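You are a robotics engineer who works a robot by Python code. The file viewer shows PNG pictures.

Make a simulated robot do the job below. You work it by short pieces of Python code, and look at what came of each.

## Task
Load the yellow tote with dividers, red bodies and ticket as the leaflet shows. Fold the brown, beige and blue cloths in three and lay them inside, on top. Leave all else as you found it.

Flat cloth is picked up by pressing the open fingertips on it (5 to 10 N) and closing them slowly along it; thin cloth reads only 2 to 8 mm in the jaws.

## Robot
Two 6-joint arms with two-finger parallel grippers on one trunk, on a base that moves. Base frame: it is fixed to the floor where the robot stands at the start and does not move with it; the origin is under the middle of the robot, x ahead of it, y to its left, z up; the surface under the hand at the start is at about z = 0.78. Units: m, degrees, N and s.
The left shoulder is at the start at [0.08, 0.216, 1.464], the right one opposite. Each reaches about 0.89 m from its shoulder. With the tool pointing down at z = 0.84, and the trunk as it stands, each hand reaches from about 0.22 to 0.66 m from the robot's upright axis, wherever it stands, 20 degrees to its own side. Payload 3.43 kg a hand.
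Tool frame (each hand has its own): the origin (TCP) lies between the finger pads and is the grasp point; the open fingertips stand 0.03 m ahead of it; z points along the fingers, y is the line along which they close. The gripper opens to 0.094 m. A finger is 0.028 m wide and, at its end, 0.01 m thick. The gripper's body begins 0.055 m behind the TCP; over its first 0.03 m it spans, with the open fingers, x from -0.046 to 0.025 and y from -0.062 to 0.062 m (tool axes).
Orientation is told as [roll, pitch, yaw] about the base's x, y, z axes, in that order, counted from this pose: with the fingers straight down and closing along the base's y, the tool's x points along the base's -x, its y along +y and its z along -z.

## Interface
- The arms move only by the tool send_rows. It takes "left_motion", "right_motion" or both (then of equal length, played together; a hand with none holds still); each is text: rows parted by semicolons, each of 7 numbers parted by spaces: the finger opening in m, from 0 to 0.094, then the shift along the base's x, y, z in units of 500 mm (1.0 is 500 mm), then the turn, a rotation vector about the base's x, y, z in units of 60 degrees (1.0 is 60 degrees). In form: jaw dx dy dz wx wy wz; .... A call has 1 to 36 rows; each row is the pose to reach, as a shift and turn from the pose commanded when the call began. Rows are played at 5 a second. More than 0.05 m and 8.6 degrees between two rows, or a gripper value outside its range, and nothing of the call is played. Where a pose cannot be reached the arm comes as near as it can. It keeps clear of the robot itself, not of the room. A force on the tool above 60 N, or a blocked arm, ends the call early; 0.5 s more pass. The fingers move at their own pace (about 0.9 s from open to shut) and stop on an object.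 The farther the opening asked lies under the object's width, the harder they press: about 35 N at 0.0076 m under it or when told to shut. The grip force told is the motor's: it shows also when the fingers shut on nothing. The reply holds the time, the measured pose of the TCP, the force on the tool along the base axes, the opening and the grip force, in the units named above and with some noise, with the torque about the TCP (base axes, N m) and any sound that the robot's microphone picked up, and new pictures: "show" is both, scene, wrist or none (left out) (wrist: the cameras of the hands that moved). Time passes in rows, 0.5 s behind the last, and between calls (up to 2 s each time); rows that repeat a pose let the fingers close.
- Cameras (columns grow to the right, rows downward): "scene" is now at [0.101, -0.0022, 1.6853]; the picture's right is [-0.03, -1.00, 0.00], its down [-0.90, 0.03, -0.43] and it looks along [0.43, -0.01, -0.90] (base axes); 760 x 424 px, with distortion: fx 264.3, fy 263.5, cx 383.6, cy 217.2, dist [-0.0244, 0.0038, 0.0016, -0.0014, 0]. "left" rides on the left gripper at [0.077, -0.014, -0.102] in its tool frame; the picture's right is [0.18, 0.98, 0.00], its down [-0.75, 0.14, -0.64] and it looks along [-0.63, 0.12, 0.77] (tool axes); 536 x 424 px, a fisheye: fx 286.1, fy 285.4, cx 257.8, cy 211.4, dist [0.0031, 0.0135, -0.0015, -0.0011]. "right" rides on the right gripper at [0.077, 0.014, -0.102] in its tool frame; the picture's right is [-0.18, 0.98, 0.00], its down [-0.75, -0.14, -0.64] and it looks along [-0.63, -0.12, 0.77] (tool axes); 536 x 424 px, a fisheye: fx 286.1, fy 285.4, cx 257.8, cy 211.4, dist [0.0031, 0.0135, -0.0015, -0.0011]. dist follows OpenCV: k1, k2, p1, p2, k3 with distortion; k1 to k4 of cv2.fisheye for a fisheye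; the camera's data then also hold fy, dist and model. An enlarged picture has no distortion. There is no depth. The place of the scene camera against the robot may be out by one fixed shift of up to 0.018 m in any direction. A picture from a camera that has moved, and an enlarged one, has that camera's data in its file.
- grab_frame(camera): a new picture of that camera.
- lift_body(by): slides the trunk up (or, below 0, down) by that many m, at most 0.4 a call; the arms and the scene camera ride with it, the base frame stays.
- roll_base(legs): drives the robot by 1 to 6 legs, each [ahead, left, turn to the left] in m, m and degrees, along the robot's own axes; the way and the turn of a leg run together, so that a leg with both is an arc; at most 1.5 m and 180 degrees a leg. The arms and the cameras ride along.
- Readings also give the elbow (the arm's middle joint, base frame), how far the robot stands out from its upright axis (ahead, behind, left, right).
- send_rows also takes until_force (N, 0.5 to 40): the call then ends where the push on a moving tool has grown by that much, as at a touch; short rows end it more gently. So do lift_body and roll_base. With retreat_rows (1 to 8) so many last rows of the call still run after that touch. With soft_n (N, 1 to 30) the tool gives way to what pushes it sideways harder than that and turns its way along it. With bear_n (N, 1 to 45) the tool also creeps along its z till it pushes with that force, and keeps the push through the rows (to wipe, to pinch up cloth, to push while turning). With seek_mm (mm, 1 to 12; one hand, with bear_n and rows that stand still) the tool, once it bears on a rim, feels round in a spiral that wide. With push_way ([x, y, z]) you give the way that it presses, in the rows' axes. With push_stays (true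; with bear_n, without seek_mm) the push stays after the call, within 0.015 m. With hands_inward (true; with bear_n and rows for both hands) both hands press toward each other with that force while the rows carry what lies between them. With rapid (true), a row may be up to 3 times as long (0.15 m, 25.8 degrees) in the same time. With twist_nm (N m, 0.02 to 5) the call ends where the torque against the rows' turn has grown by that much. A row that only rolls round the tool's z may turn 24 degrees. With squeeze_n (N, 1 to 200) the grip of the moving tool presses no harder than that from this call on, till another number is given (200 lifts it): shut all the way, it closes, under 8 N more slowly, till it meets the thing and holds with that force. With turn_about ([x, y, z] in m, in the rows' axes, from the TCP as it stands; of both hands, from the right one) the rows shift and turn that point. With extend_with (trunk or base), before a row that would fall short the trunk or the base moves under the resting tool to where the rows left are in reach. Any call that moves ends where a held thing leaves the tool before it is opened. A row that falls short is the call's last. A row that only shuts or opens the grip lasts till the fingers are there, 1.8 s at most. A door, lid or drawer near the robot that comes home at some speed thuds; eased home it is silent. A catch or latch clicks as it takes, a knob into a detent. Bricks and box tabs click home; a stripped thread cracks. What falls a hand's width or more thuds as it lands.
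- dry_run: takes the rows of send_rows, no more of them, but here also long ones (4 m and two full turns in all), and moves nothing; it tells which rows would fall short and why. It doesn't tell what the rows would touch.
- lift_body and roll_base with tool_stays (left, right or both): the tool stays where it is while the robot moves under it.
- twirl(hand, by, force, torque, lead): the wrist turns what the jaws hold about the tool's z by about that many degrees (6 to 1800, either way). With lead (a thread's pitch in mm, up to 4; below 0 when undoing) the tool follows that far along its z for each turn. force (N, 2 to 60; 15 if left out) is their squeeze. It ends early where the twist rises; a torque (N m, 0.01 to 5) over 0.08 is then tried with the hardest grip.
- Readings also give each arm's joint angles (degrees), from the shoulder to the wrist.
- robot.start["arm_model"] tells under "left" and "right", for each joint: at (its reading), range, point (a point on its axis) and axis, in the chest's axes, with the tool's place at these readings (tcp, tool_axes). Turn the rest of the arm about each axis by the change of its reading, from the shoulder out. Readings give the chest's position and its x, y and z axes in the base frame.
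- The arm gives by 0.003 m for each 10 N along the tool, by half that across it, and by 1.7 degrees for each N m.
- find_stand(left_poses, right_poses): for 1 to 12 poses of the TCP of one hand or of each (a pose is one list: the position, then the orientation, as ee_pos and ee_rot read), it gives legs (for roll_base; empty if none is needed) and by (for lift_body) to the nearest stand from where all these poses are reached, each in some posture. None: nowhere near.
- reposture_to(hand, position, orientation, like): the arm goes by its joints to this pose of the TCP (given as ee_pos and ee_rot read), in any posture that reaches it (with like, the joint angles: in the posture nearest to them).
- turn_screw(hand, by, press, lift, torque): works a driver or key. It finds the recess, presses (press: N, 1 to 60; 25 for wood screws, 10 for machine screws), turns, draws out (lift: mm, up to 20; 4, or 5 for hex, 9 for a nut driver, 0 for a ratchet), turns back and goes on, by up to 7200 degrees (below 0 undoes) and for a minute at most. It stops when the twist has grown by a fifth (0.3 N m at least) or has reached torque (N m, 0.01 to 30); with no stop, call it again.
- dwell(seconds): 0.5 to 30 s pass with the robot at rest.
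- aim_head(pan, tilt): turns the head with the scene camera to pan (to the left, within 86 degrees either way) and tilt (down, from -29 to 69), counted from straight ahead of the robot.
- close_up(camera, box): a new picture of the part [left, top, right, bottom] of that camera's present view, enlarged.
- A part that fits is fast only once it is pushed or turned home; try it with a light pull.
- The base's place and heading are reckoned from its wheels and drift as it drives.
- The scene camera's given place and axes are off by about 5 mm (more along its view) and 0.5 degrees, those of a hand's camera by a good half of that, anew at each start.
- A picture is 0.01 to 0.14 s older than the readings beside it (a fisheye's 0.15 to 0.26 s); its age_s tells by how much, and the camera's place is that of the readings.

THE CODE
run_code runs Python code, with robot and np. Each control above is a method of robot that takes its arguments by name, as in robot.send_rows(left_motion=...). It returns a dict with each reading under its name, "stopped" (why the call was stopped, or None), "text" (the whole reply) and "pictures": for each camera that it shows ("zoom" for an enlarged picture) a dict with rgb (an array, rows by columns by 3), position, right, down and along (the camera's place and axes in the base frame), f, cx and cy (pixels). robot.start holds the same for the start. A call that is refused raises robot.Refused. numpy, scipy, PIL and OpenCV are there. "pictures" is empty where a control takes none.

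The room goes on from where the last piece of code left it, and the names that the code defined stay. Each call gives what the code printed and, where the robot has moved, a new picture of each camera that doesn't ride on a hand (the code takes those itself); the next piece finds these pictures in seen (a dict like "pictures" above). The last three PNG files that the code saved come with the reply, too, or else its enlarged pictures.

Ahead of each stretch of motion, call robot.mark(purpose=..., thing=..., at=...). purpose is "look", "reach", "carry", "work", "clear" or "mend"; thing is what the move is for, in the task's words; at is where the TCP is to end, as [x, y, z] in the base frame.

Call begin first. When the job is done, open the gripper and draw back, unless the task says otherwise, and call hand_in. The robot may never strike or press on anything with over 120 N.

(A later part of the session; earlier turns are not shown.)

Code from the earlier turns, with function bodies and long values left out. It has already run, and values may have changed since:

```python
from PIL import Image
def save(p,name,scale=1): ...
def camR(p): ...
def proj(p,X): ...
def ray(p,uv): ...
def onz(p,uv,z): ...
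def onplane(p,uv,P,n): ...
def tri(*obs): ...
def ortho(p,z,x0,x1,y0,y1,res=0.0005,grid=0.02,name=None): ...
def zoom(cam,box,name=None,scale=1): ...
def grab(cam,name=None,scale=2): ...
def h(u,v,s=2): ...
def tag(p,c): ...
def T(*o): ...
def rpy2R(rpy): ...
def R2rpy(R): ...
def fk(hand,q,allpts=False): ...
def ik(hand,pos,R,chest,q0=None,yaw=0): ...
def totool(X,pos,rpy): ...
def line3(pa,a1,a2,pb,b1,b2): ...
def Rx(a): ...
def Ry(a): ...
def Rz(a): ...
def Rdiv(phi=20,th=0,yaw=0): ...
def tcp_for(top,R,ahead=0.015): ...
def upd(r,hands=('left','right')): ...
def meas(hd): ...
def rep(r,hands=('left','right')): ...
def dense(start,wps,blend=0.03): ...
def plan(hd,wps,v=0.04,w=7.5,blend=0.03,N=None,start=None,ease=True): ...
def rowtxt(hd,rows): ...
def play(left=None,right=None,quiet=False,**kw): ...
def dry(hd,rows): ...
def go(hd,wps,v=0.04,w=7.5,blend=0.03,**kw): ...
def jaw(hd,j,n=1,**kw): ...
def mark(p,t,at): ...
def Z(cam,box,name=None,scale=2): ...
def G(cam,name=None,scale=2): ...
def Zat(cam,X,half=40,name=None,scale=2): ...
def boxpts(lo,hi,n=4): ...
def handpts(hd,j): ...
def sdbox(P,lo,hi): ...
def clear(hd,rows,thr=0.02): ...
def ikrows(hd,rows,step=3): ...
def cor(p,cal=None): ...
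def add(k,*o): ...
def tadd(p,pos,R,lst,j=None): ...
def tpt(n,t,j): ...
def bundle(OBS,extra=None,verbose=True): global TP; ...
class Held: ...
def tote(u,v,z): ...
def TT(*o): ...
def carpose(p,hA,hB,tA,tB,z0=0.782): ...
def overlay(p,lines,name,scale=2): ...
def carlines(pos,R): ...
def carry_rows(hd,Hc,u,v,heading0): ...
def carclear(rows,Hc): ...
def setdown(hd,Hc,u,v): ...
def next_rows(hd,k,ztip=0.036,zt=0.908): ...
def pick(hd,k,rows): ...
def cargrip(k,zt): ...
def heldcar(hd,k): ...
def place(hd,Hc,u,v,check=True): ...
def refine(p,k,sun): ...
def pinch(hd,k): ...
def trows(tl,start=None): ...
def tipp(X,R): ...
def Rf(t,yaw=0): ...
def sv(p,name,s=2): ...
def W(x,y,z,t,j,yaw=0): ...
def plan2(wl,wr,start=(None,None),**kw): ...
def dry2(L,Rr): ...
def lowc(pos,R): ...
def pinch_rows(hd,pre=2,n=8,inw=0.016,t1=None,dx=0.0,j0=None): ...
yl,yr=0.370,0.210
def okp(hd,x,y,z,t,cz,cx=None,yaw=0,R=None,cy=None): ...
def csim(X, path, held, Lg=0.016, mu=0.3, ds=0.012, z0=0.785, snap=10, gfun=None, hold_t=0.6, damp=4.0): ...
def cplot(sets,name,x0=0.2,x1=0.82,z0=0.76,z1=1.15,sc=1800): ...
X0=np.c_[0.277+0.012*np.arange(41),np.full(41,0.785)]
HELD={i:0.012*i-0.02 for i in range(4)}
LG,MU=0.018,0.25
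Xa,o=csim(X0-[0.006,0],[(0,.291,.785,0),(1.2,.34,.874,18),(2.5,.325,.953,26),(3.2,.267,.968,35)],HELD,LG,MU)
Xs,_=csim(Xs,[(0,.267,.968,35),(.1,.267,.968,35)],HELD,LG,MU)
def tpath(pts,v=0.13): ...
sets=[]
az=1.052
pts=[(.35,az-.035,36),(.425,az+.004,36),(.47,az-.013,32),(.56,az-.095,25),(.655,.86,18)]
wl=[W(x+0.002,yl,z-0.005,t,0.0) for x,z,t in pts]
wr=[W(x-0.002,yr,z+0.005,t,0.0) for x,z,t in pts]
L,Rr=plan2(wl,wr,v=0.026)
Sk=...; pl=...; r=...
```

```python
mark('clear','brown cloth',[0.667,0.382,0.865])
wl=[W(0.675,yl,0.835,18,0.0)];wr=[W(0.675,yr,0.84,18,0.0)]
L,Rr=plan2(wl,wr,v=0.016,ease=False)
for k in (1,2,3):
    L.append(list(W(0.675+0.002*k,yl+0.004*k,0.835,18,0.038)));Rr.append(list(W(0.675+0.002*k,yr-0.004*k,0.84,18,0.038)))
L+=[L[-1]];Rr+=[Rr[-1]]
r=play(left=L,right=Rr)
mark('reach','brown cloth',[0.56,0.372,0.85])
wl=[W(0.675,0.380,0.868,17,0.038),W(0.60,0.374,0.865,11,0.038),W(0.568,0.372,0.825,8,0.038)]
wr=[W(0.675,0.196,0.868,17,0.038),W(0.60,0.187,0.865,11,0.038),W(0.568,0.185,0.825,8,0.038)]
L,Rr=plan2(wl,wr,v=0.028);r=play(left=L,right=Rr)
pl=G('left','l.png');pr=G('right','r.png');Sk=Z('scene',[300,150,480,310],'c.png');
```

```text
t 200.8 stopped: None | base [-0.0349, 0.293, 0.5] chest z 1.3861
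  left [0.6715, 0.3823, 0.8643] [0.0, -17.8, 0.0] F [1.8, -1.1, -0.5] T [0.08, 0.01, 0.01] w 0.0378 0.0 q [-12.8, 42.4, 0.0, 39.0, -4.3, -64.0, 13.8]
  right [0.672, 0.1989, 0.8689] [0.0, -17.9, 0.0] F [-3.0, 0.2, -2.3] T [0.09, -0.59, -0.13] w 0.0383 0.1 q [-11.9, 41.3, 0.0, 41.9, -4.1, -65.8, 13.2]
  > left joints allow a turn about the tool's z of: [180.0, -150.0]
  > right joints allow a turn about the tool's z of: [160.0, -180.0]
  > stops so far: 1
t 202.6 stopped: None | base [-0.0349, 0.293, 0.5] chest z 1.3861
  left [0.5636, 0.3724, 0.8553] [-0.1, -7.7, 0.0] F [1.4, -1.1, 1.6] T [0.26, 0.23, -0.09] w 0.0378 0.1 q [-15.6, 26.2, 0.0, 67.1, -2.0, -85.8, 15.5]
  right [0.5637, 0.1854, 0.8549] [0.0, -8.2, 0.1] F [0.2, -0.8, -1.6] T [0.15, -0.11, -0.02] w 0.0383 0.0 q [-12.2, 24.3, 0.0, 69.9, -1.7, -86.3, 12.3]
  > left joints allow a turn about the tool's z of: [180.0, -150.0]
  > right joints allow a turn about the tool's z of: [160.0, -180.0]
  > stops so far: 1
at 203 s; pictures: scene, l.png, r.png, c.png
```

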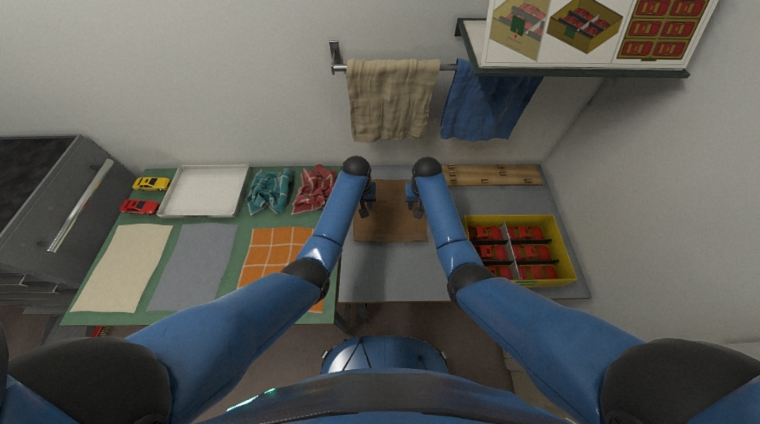

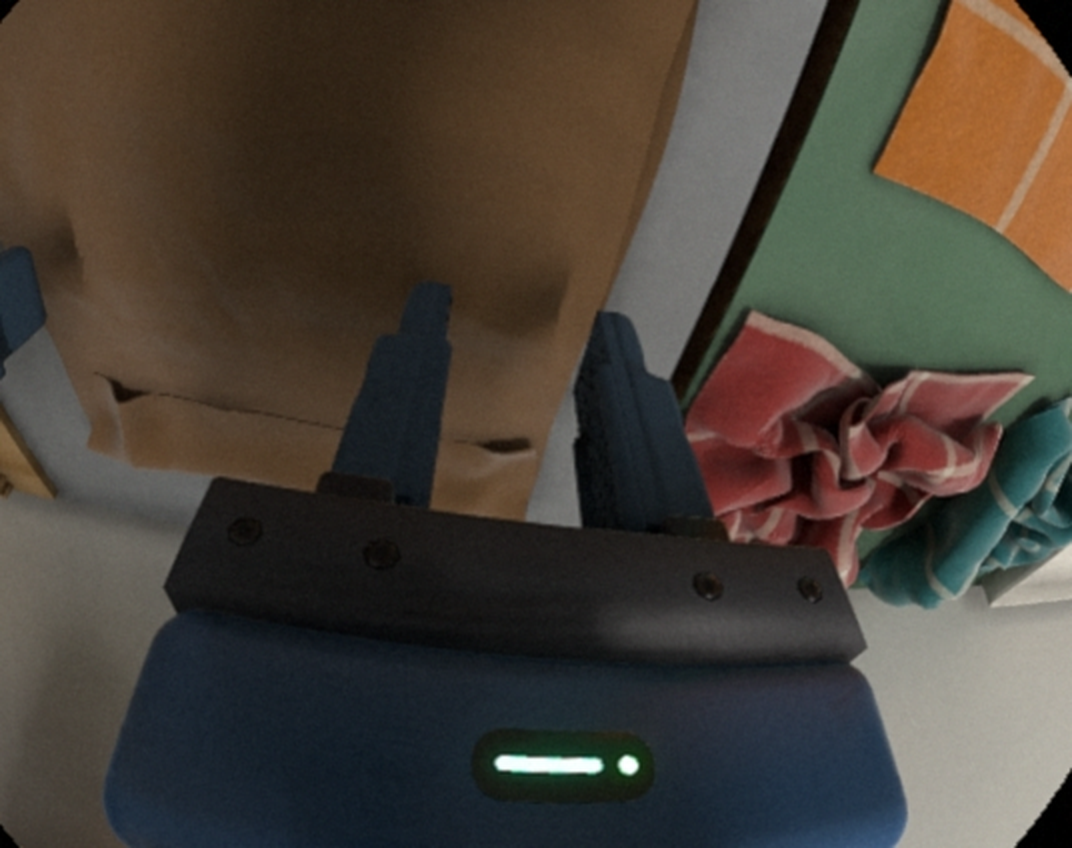

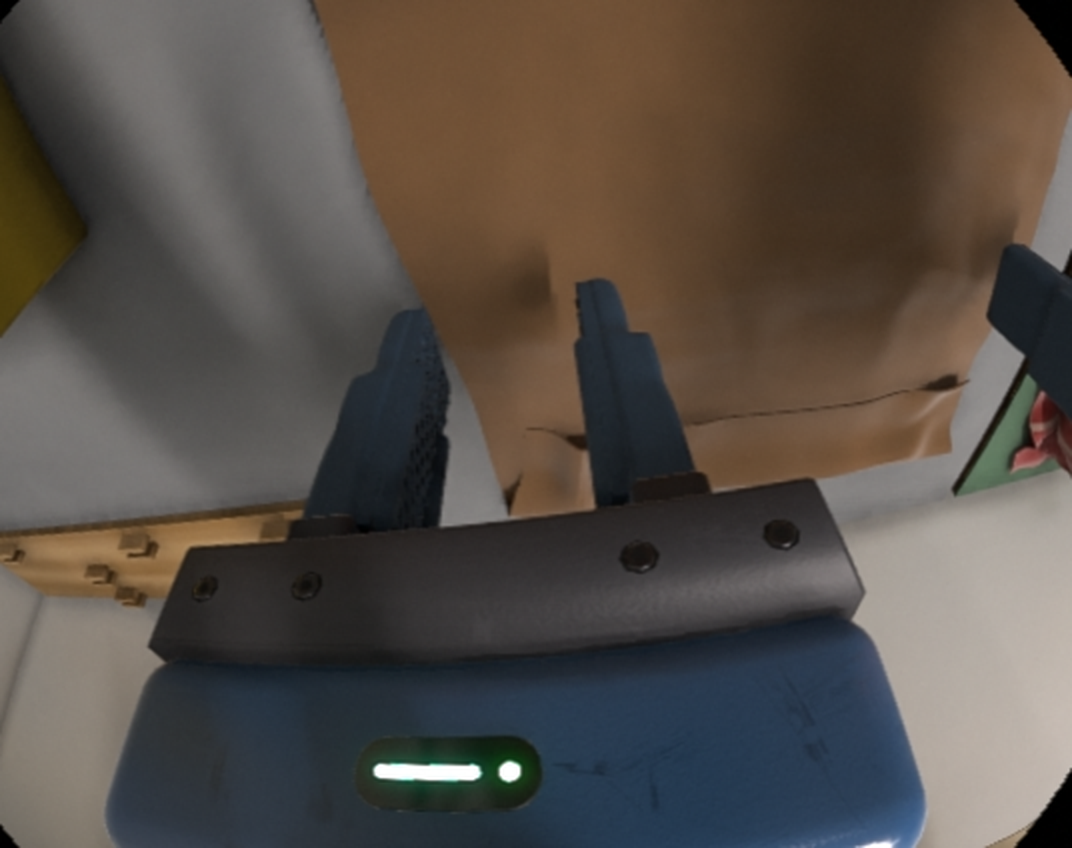

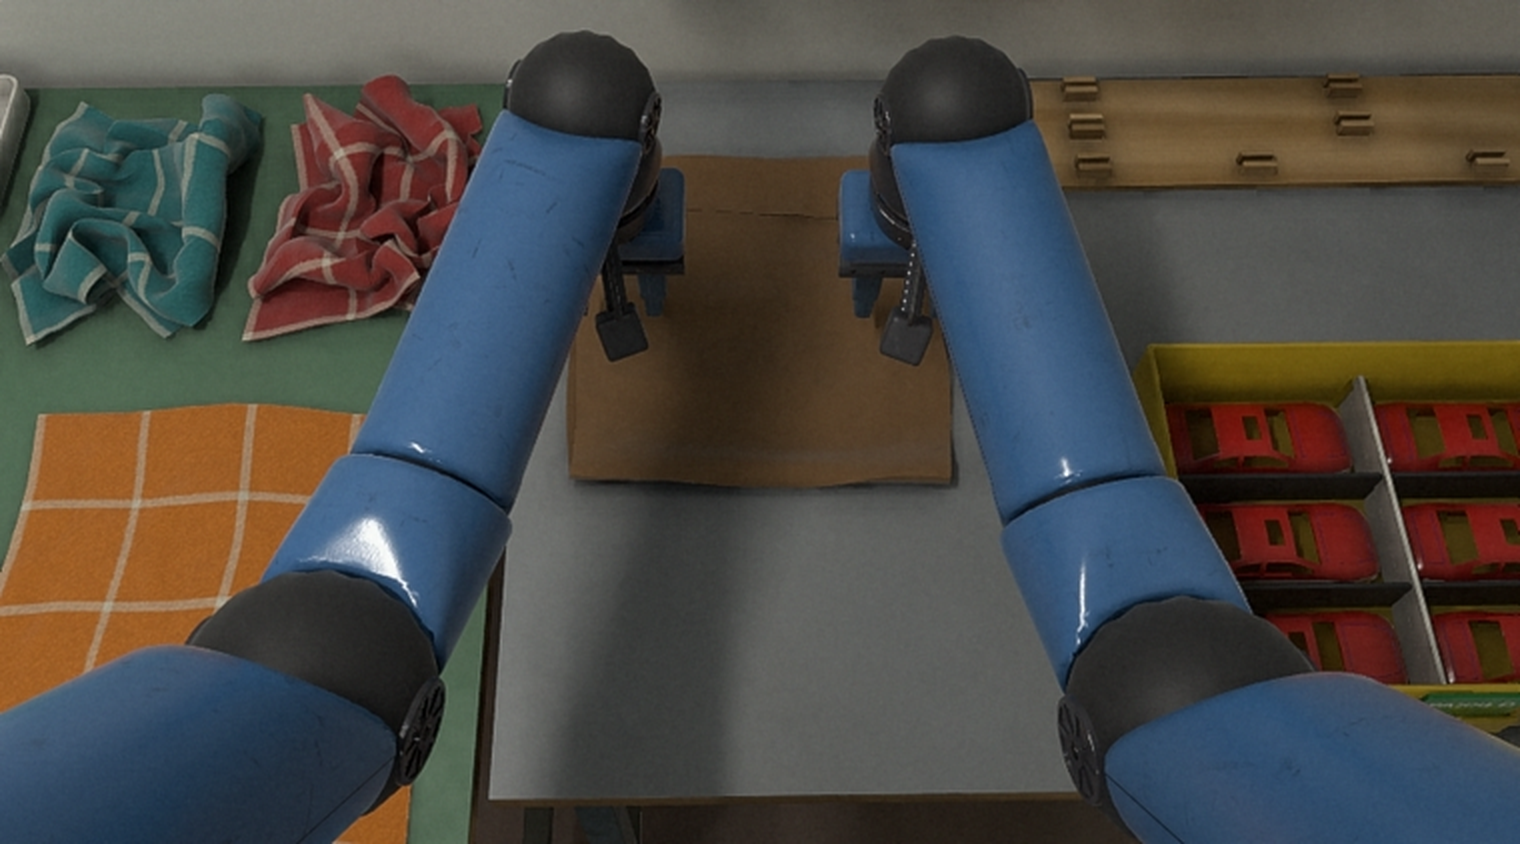

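```python
a=ortho(cor(pl),0.786,0.48,0.74,0.28,0.44,0.0003,0.02,'a.png');b=ortho(cor(pr),0.786,0.48,0.74,0.12,0.28,0.0003,0.02,'b.png')
I=Image.new('RGB',(a.shape[1]*2+10,a.shape[0]));I.paste(Image.open('a.png'),(0,0));I.paste(Image.open('b.png'),(a.shape[1]+10,0));I.save('c.png')
import os;os.remove('a.png');os.remove('b.png')
```

```text
at 203 s; pictures: c.png
```

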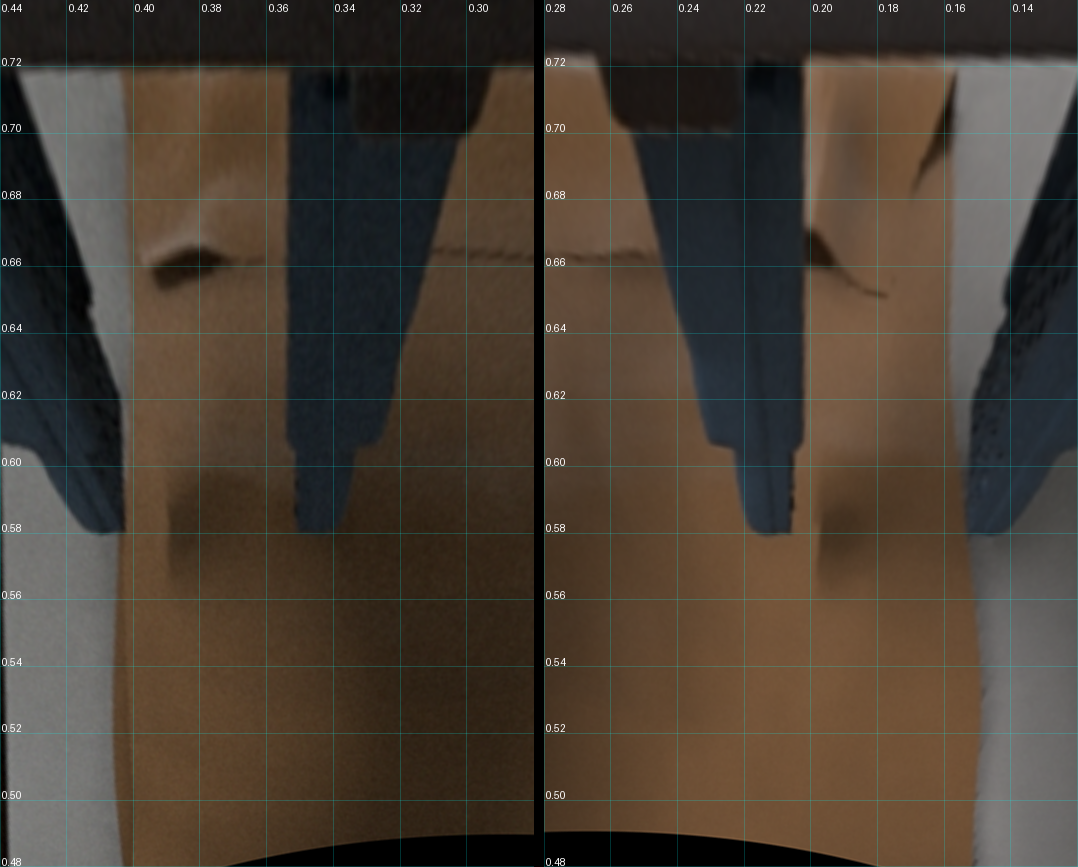

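```python
mark('reach','brown cloth',[0.565,0.356,0.814])
L,Rr=plan2([W(0.569,0.373,0.790,6,0.042)],[W(0.569,0.187,0.790,6,0.042)],v=0.02)
r=play(left=L,right=Rr)
r=play(left=pinch_rows('left',4,n=9,inw=0.018),right=pinch_rows('right',4,n=9,inw=0.018),bear_n=8,push_way=[0,0,-1],squeeze_n=30)
Z('left',[150,100,350,240],'a.png');Z('right',[160,100,360,240],'b.png');Sk=Z('scene',[300,150,480,310],'c.png');
```

```text
t 203.8 stopped: None | base [-0.0349, 0.293, 0.5] chest z 1.3861
  left [0.5657, 0.373, 0.8201] [-0.1, -5.7, 0.0] F [1.2, 1.2, 0.8] T [0.03, 0.2, -0.01] w 0.0409 0.1 q [-15.3, 28.9, 0.0, 56.4, -1.5, -79.8, 15.3]
  right [0.5662, 0.187, 0.8211] [0.0, -6.0, 0.1] F [0.0, -1.6, -0.4] T [0.32, -0.06, 0.04] w 0.0414 0.1 q [-12.1, 27.1, 0.0, 59.6, -1.3, -80.8, 12.4]
  > left joints allow a turn about the tool's z of: [180.0, -150.0]
  > right joints allow a turn about the tool's z of: [160.0, -180.0]
  > stops so far: 1
t 206.9 stopped: None | base [-0.0349, 0.293, 0.5] chest z 1.3861
  left [0.5654, 0.3556, 0.8135] [0.2, -6.1, -0.1] F [0.7, 1.6, 6.4] T [0.02, 0.04, -0.18] w 0.0023 34.5 q [-17.2, 30.5, 0.0, 52.4, -2.0, -77.1, 17.3]
  right [0.5664, 0.2051, 0.8135] [-0.2, -5.9, 0.2] F [-0.9, -4.2, 8.0] T [0.13, 0.04, -0.02] w 0.0025 34.9 q [-14.1, 28.9, 0.0, 55.0, -1.6, -78.3, 14.4]
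  > left joints allow a turn about the tool's z of: [190.0, -150.0]
  > right joints allow a turn about the tool's z of: [150.0, -180.0]
  > stops so far: 1
at 207 s; pictures: scene, a.png, b.png, c.png
```

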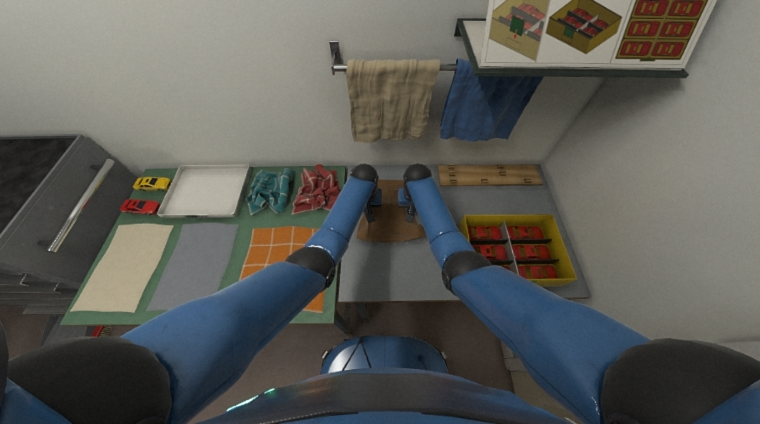

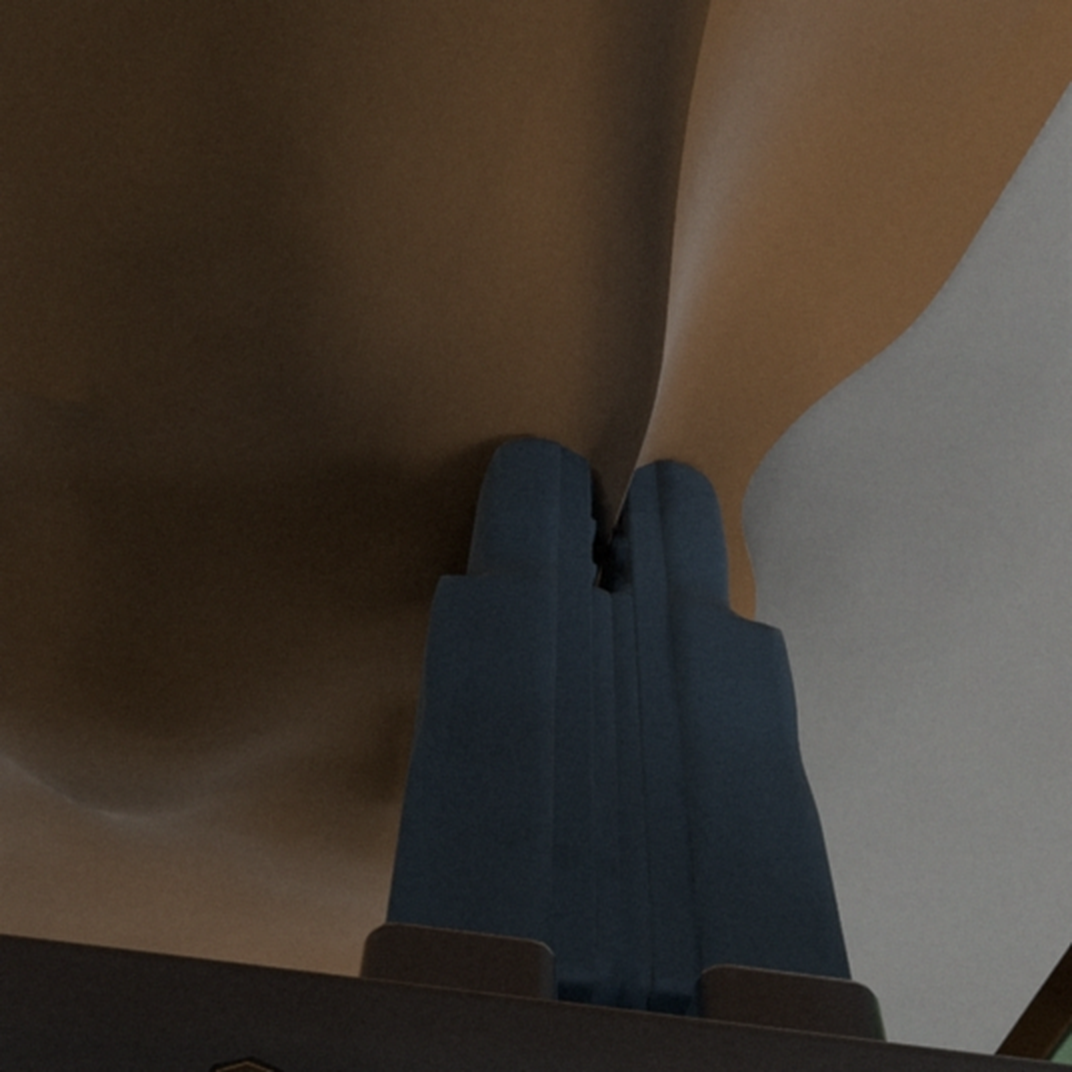

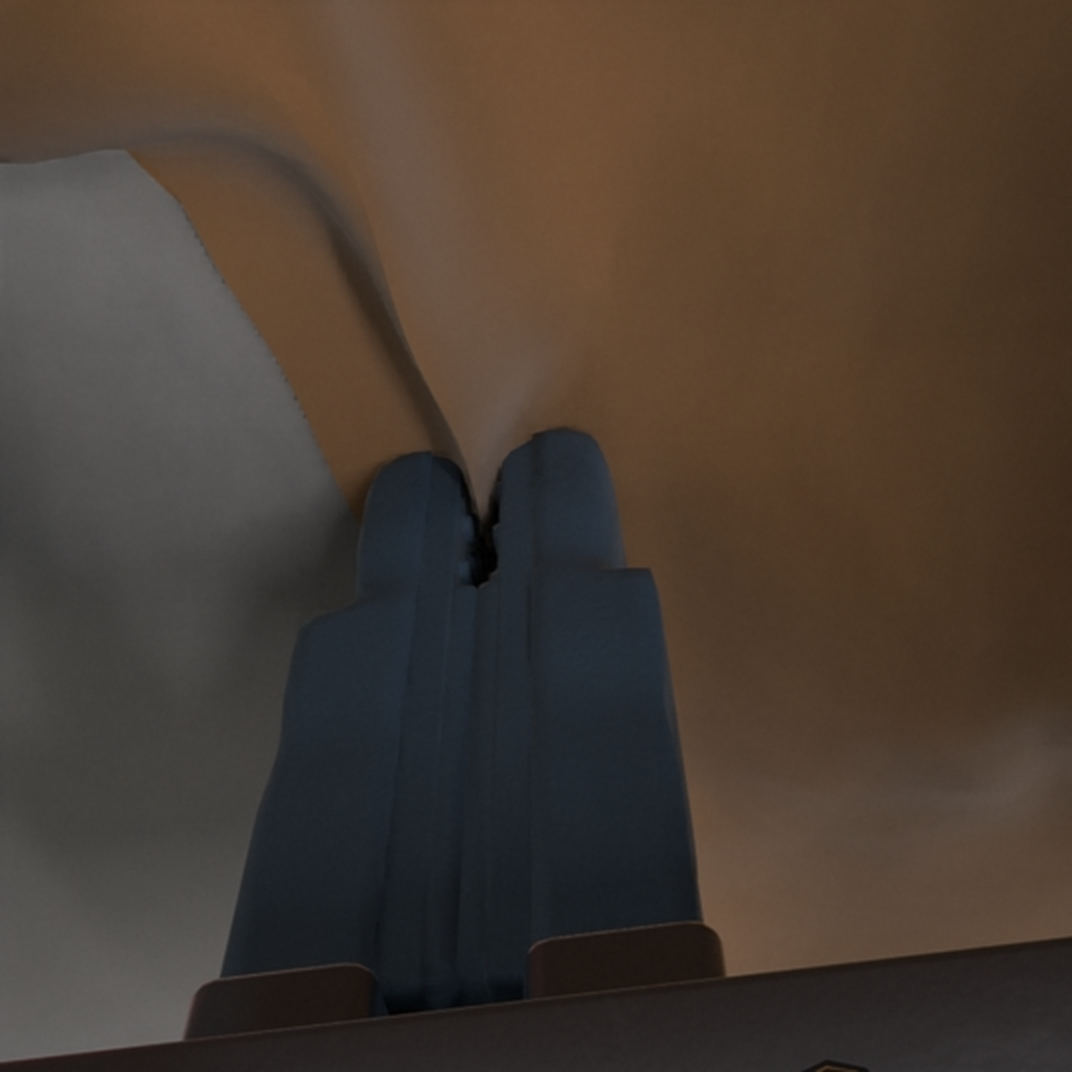

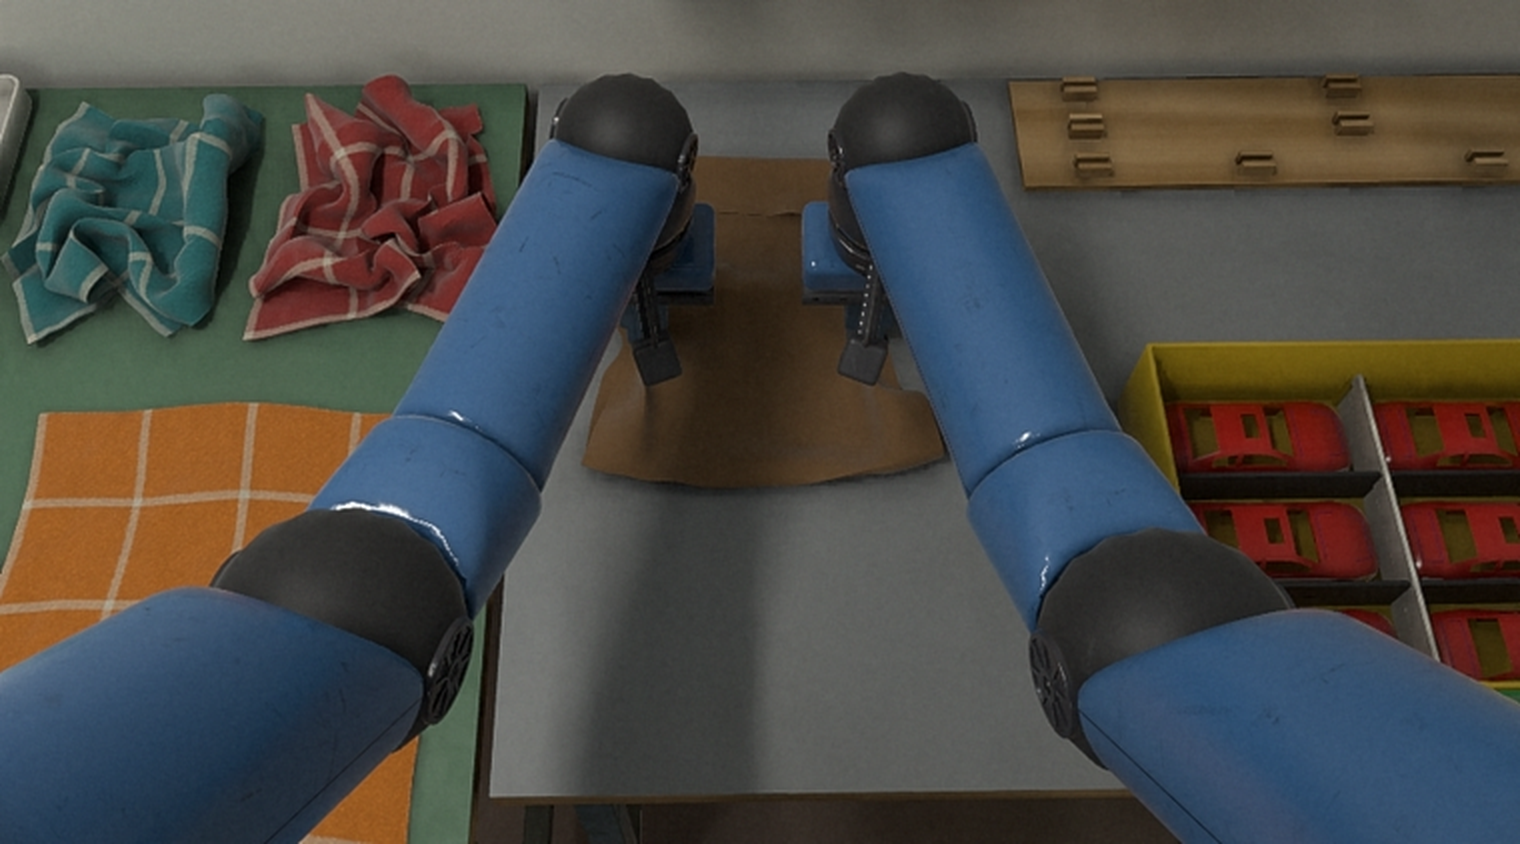

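```python
X1=np.zeros((41,2));X1[:,1]=0.785
for i in range(41):
    X1[i,0]=0.569+(17.2-i)*0.012 if i<=27 else 0.588-(40-i)*0.012+0.012
X1[26:30]=[[0.4634,0.797],[0.452,0.796],[0.450,0.7855],[0.461,0.785]];X1[30:,0]=0.461+0.0118*np.arange(1,12)
X1[24:26,1]=[0.789,0.794]
H2={16:0.014,17:0.002,18:-0.010,38:-0.002,39:0.010}
Xh,o=csim(X1,tpath([(.569,.785,6),(.56,.90,15),(.50,1.02,28),(.40,1.06,32),(.315,1.045,32)],0.15),H2,LG,MU,hold_t=1.5)
print('hem',Xh[0],'fold',Xh[20:36][Xh[20:36,1].argmin()])
def gf(x): return np.where((x>0.299)&(x<0.517),0.822,0.785)
sets=[([Xh],'black')]
for x0,c in ((0.315,'red'),):
    zt=0.822+(1.045-Xh[0,1])
    pts=[(x0-.012,zt+.02,32),(x0+.005,zt-.002,32),(x0+.075,zt-.075,25),(x0+.135,.868,12),(x0+.152,.835,5)]
    Xq,_=csim(Xh,tpath([(.315,1.045,32),pts[0]]),H2,LG,MU,gfun=gf,snap=1)
    Xe,o=csim(Xq,tpath(pts,0.09),H2,LG,0.4,gfun=gf,snap=7);sets.append((o,c))
    print(zt,'hem',Xe[0].round(3),'fold1',Xe[20:36,0].min().round(3),'fold2',Xe[:20,0].max().round(3))
cplot(sets,'a.png',0.22,0.6,0.8,1.1,2800)
```

```text
hem [0.3321 0.8579] fold [0.3087 0.9287]
1.0091154923840264 hem [0.324 0.822] fold1 0.365 fold2 0.493
at 207 s; pictures: a.png
```

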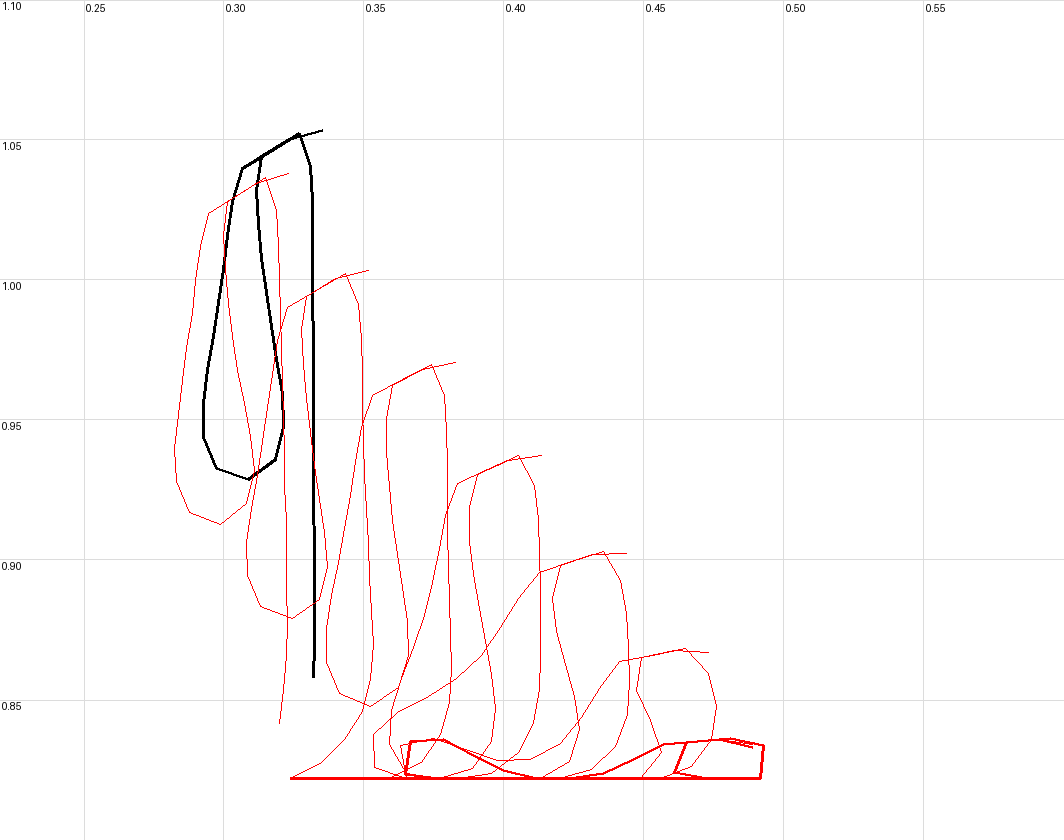

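```python
def Rrail(hd,yaw,t=90): return Rz(-yaw if hd=='left' else yaw)@Rf(t)
def chk(hd,X,R,ch,q0=None):
    q,e=ik(hd,tipp(X,R),R,np.array(ch),q0 if q0 is not None else [-15,20,0,90,0,-80,15])
    pts=fk(hd,q,True)[2]+ch
    return '%s e%.0f q%s elb%s'%(hd[0],e,q[[0,1,3,4,5,6]].round(0).astype(int).tolist(),pts[3].round(2).tolist())
for ch in ([0.0,0.10,1.386],[0.03,0.08,1.386]):
    ch=np.array(ch);print(ch)
    for x,z,t in ((.303,1.05,35),(.39,.935,22),(.475,.835,5)):
        print(' tote',x,z,chk('left',[x,-0.039,z],Rf(t),ch),'|',chk('right',[x,-0.19,z],Rf(t),ch))
    for nm,ya,yb in (('beige',0.385,0.18),('blue',0.10,-0.09)):
      for z in (1.0,1.14):
        for yaw,t in ((50,90),(50,70)):
            print(' ',nm,z,yaw,t,chk('left',[0.74,ya,z],Rrail('left',yaw,t),ch,[0,20,0,80,60,-50,-60]),'|',chk('right',[0.74,yb,z],Rrail('right',yaw,t),ch,[0,20,0,80,60,-50,-60]))
```

```text
[0.    0.1   1.386]
 tote 0.303 1.05 l e13 q[-76, 11, 123, -40, -115, 52] elb[0.1, 0.21, 1.04] | r e72 q[54, -20, 147, 39, -109, -38] elb[0.03, -0.04, 1.03]
 tote 0.39 0.935 l e0 q[-58, 13, 104, -19, -104, 51] elb[0.14, 0.22, 1.04] | r e0 q[19, -15, 135, 7, -99, -16] elb[0.02, -0.1, 1.03]
 tote 0.475 0.835 l e0 q[-43, 27, 68, -3, -91, 43] elb[0.22, 0.18, 1.08] | r e0 q[11, 4, 100, 1, -99, -11] elb[0.14, -0.13, 1.03]
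  beige 1.0 50 90 l e2 q[26, 50, 12, 97, -77, -118] elb[0.35, 0.45, 1.18] | r e0 q[-13, 31, 49, 103, -38, -107] elb[0.29, -0.07, 1.09]
  beige 1.0 50 70 l e0 q[25, 38, 50, 70, -75, -86] elb[0.31, 0.42, 1.13] | r e0 q[-14, 30, 65, 54, -43, -59] elb[0.29, -0.06, 1.09]
  beige 1.14 50 90 l e0 q[26, 37, 63, 87, -76, -79] elb[0.3, 0.42, 1.12] | r e0 q[-13, 29, 77, 70, -40, -64] elb[0.28, -0.07, 1.09]
  beige 1.14 50 70 l e0 q[25, 40, 72, 66, -84, -64] elb[0.32, 0.43, 1.13] | r e0 q[-14, 34, 83, 40, -59, -38] elb[0.31, -0.06, 1.11]
  blue 1.0 50 90 l e0 q[-4, 28, 54, 98, -47, -102] elb[0.28, 0.3, 1.08] | r e0 q[17, 33, 45, 95, -67, -103] elb[0.3, -0.18, 1.1]
  blue 1.0 50 70 l e0 q[-5, 28, 69, 58, -51, -64] elb[0.28, 0.3, 1.08] | r e0 q[15, 31, 63, 67, -69, -77] elb[0.29, -0.17, 1.09]
  blue 1.14 50 90 l e0 q[-4, 27, 81, 74, -49, -66] elb[0.28, 0.3, 1.08] | r e0 q[17, 31, 75, 84, -68, -74] elb[0.29, -0.18, 1.09]
  blue 1.14 50 70 l e0 q[-5, 32, 87, 47, -65, -43] elb[0.3, 0.3, 1.1] | r e0 q[15, 35, 82, 61, -79, -56] elb[0.31, -0.18, 1.11]
[0.03  0.08  1.386]
 tote 0.303 1.05 l e22 q[-80, 6, 129, -41, -115, 54] elb[0.12, 0.22, 1.03] | r e88 q[69, -31, 147, 48, -107, -55] elb[0.05, 0.01, 1.06]
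 tote 0.39 0.935 l e0 q[-60, 8, 110, -20, -106, 52] elb[0.15, 0.22, 1.03] | r e0 q[16, -21, 140, 6, -97, -14] elb[0.02, -0.11, 1.04]
 tote 0.475 0.835 l e0 q[-44, 20, 78, -3, -95, 44] elb[0.23, 0.18, 1.06] | r e0 q[9, -1, 106, 1, -100, -9] elb[0.14, -0.14, 1.02]
  beige 1.0 50 90 l e0 q[29, 39, 34, 93, -80, -107] elb[0.33, 0.42, 1.13] | r e0 q[-16, 25, 58, 100, -35, -102] elb[0.29, -0.08, 1.07]
  beige 1.0 50 70 l e0 q[28, 34, 58, 69, -79, -84] elb[0.32, 0.41, 1.11] | r e0 q[-17, 26, 72, 49, -43, -53] elb[0.29, -0.08, 1.08]
  beige 1.14 50 90 l e0 q[29, 34, 69, 88, -80, -77] elb[0.31, 0.41, 1.11] | r e0 q[-16, 25, 84, 65, -38, -59] elb[0.29, -0.09, 1.07]
  beige 1.14 50 70 l e0 q[28, 37, 78, 67, -88, -63] elb[0.33, 0.41, 1.12] | r e0 q[-17, 31, 89, 37, -59, -33] elb[0.32, -0.07, 1.09]
  blue 1.0 50 90 l e0 q[-2, 21, 64, 94, -48, -96] elb[0.28, 0.29, 1.06] | r e0 q[16, 25, 58, 93, -66, -97] elb[0.29, -0.19, 1.07]
  blue 1.0 50 70 l e0 q[-3, 22, 78, 57, -55, -62] elb[0.28, 0.29, 1.06] | r e0 q[14, 25, 74, 65, -69, -73] elb[0.29, -0.18, 1.07]
  blue 1.14 50 90 l e0 q[-2, 22, 89, 73, -51, -63] elb[0.28, 0.29, 1.06] | r e0 q[16, 25, 84, 82, -67, -69] elb[0.29, -0.19, 1.07]
  blue 1.14 50 70 l e0 q[-3, 28, 95, 47, -69, -41] elb[0.31, 0.28, 1.08] | r e0 q[14, 30, 91, 59, -80, -52] elb[0.32, -0.19, 1.09]
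at 207 s; pictures: none, as the robot has not moved
```

```python
def tilts(X,ch,dy=0.0755,rng=range(-10,75,5)):
    out=[]
    for t in rng:
        R=Rf(t);ok=True
        for hd,s in (('left',1),('right',-1)):
            q,e=ik(hd,tipp([X[0],X[1]+s*dy,X[2]],R),R,np.array(ch),[-40 if hd=='left' else 20,10,0,100,0,-90,0]);ok&=e<0.5 and q[3]>15
            if not ok: break
        if ok: out.append(t)
    return (out[0],out[-1]) if out else None
for xb in (-0.035,-0.07):
  for yb in (0.09,0.14):
    for cz in (1.386,1.44):
        print(xb,yb,cz,[tilts((x,-0.114,z),(xb,yb,cz)) for x,z in ((.40,1.08),(.315,1.02),(.36,.95),(.475,.835))])
```

```text
-0.035 0.09 1.386 [(70, 70), (65, 70), (15, 70), (-10, 70)]
-0.035 0.09 1.44 [(25, 70), (20, 70), (5, 70), (-5, 70)]
-0.035 0.14 1.386 [(35, 70), (55, 70), (15, 70), (-5, 70)]
-0.035 0.14 1.44 [(30, 70), (20, 70), (5, 70), (5, 65)]
-0.07 0.09 1.386 [(35, 70), (60, 70), (15, 70), (-5, 70)]
-0.07 0.09 1.44 [(25, 70), (15, 70), (5, 70), (5, 70)]
-0.07 0.14 1.386 [(35, 70), (25, 70), (15, 70), (5, 70)]
-0.07 0.14 1.44 [(25, 70), (15, 70), (5, 70), (15, 60)]
at 207 s; pictures: none, as the robot has not moved
```

```python
yl,yr=0.3565,0.2045
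mark('carry','brown cloth',[0.42,yl,1.11])
r=robot.lift_body(by=0.054);upd(r);rep(r)
pts=[(.565,.93,12),(.53,1.02,22),(.435,1.085,27)]
L,Rr=plan2([W(x,yl,z,t,0.0) for x,z,t in pts],[W(x,yr,z,t,0.0) for x,z,t in pts],v=0.028)
r=robot.dry_run(left_motion=rowtxt('left',L),right_motion=rowtxt('right',Rr));print(r['text'])
if r['text'].startswith('every'):
    r=play(left=L,right=Rr)
    pl=G('left','l.png');pr=G('right','r.png');Sk=Z('scene',[290,110,490,290],'c.png');
```

```text
t 208.2 stopped: None | base [-0.0349, 0.293, 0.5] chest z 1.4398
  left [0.5666, 0.3548, 0.8629] [0.1, -6.0, 0.0] F [2.0, -0.1, 0.7] T [0.16, 0.18, -0.18] w 0.0023 34.5 q [-17.3, 30.4, 0.0, 51.9, -1.9, -76.6, 17.4]
  right [0.5666, 0.2053, 0.8608] [0.0, -5.6, 0.1] F [-1.0, -1.0, -2.5] T [0.13, -0.3, 0.03] w 0.0025 34.5 q [-14.1, 28.8, 0.0, 54.3, -1.4, -77.6, 14.4]
  > stops so far: 1
every row is in reach
t 211.2 stopped: None | base [-0.0349, 0.293, 0.5] chest z 1.4399
  left [0.4201, 0.3565, 1.1118] [-0.3, -26.8, -0.1] F [1.9, 0.0, -0.2] T [0.07, 0.15, -0.09] w 0.0023 35.2 q [-28.1, 7.2, 0.0, 130.6, -12.9, -113.0, 20.1]
  right [0.4212, 0.2047, 1.1125] [0.4, -27.3, 0.0] F [-2.4, 0.0, -2.6] T [0.07, -0.52, -0.08] w 0.0025 35.1 q [-23.7, 5.4, 0.0, 132.9, -11.2, -112.4, 17.2]
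  > left joints allow a turn about the tool's z of: [190.0, -150.0]
  > right joints allow a turn about the tool's z of: [150.0, -190.0]
  > stops so far: 1
at 212 s; pictures: scene, l.png, r.png, c.png
```

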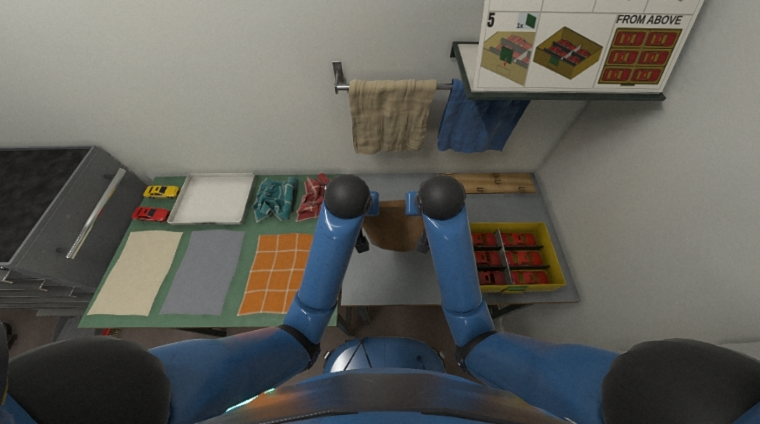

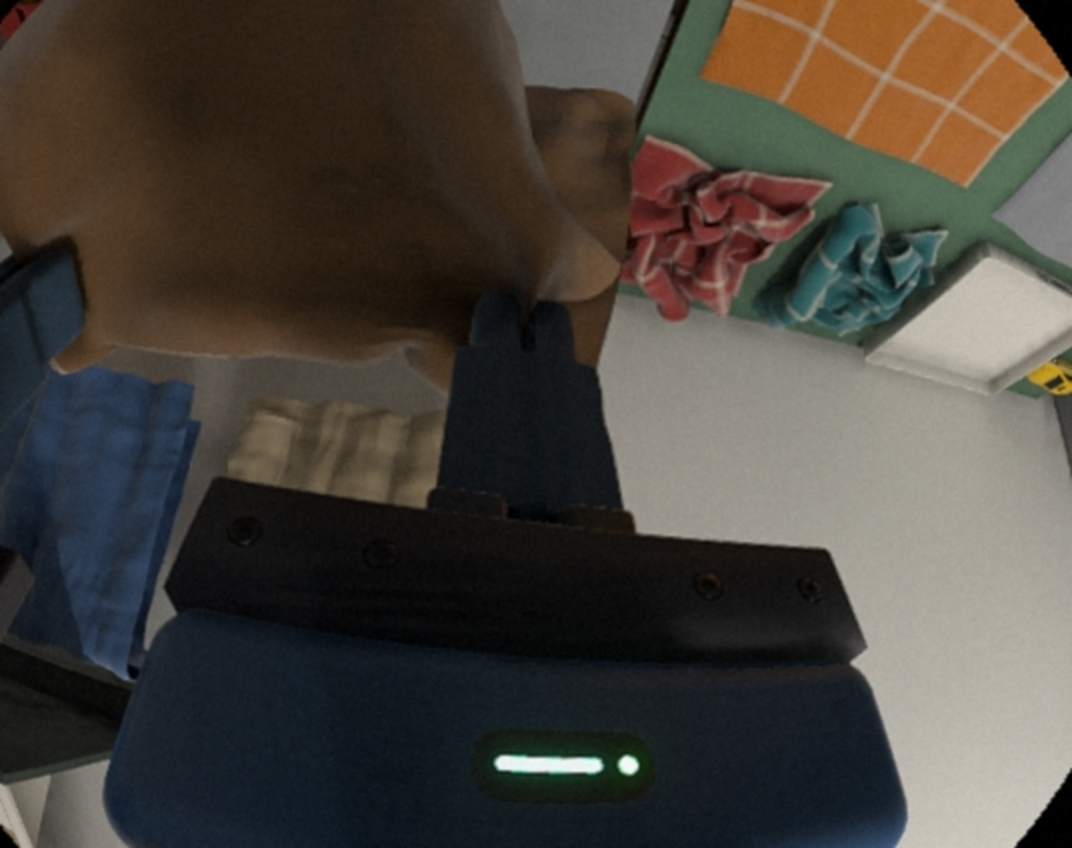

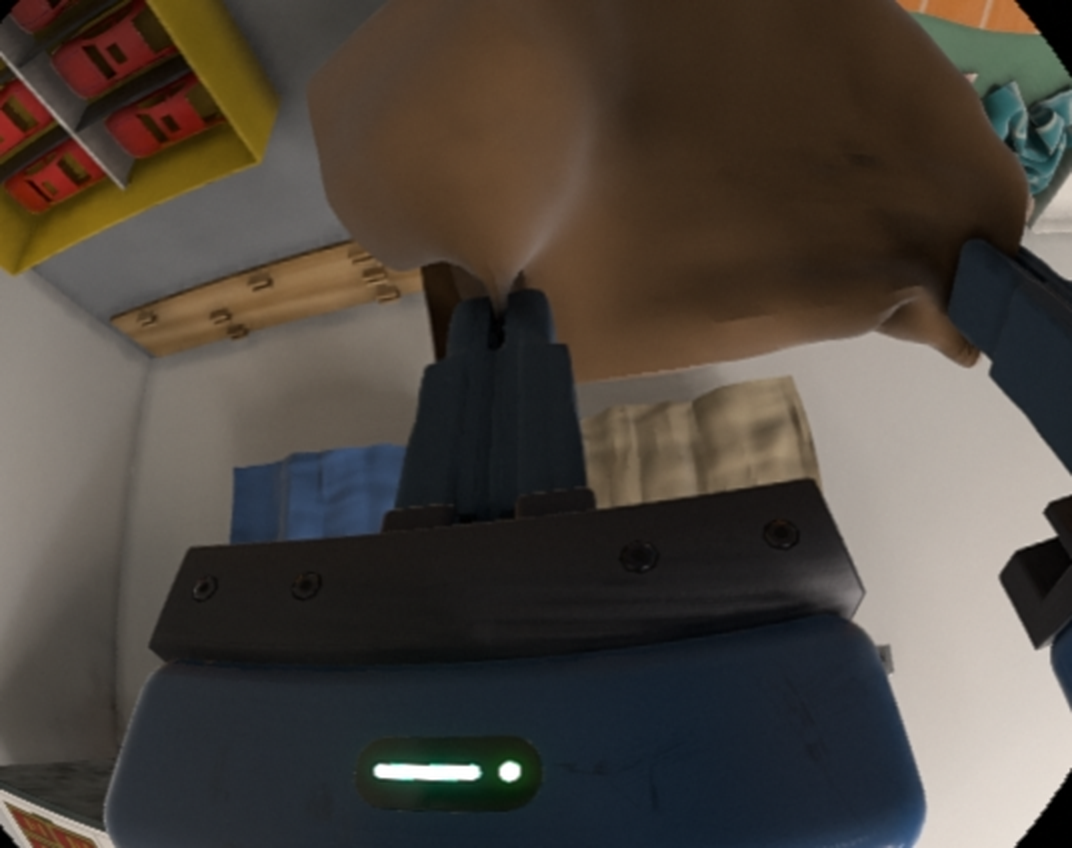

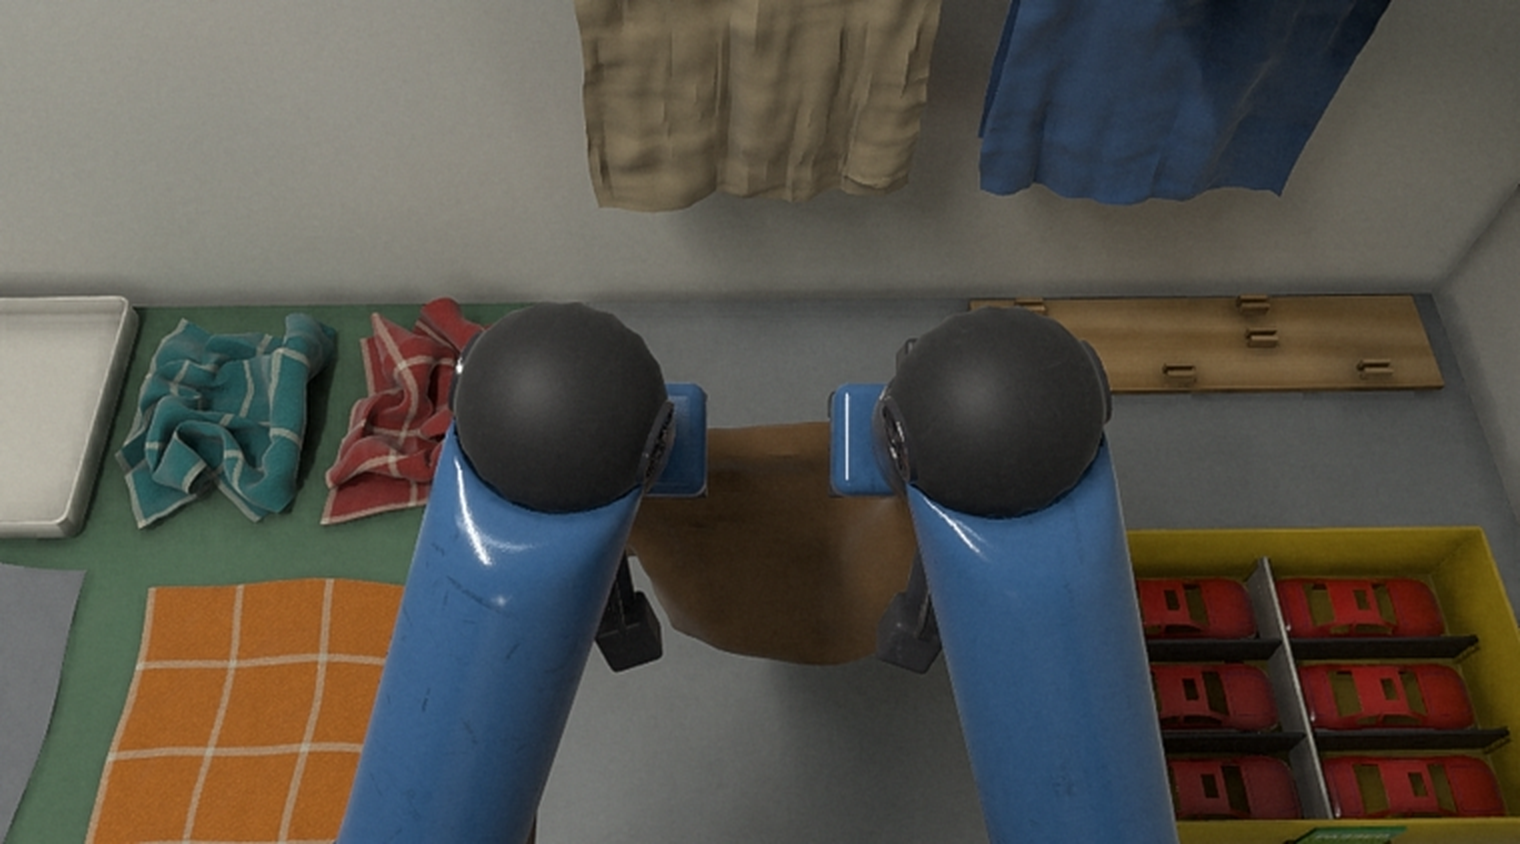

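```python
c=cor(Sk);d=ray(c,h(800,663));o=c['position']
for x in (0.36,0.38,0.40,0.42,0.44): print(x,(o+d*(x-o[0])/d[0]).round(3))
c=cor(pl)
for q in ((560,88),(630,105),(500,5)):
    d=ray(c,h(*q));o=c['position'];print(q,o.round(3),[(o+d*(x-o[0])/d[0]).round(3) for x in (0.38,0.41,0.44,0.47)])
Z('scene',[345,185,445,265],'a.png');Z('left',[200,0,380,200],'b.png');Z('right',[120,0,320,200],'c.png');
```

```text
0.36 [0.36  0.257 0.978]
0.38 [0.38  0.254 0.929]
0.4 [0.4   0.251 0.88 ]
0.42 [0.42  0.249 0.831]
0.44 [0.44  0.246 0.783]
(560, 88) [0.299 0.342 1.169] [array([0.38 , 0.355, 1.042]), array([0.41 , 0.359, 0.994]), array([0.44 , 0.364, 0.947]), array([0.47 , 0.369, 0.9  ])]
(630, 105) [0.299 0.342 1.169] [array([0.38 , 0.373, 1.042]), array([0.41 , 0.384, 0.995]), array([0.44 , 0.396, 0.948]), array([0.47 , 0.407, 0.901])]
(500, 5) [0.299 0.342 1.169] [array([0.38 , 0.335, 0.999]), array([0.41 , 0.332, 0.936]), array([0.44 , 0.329, 0.872]), array([0.47 , 0.327, 0.809])]
at 213 s; pictures: a.png, b.png, c.png
```

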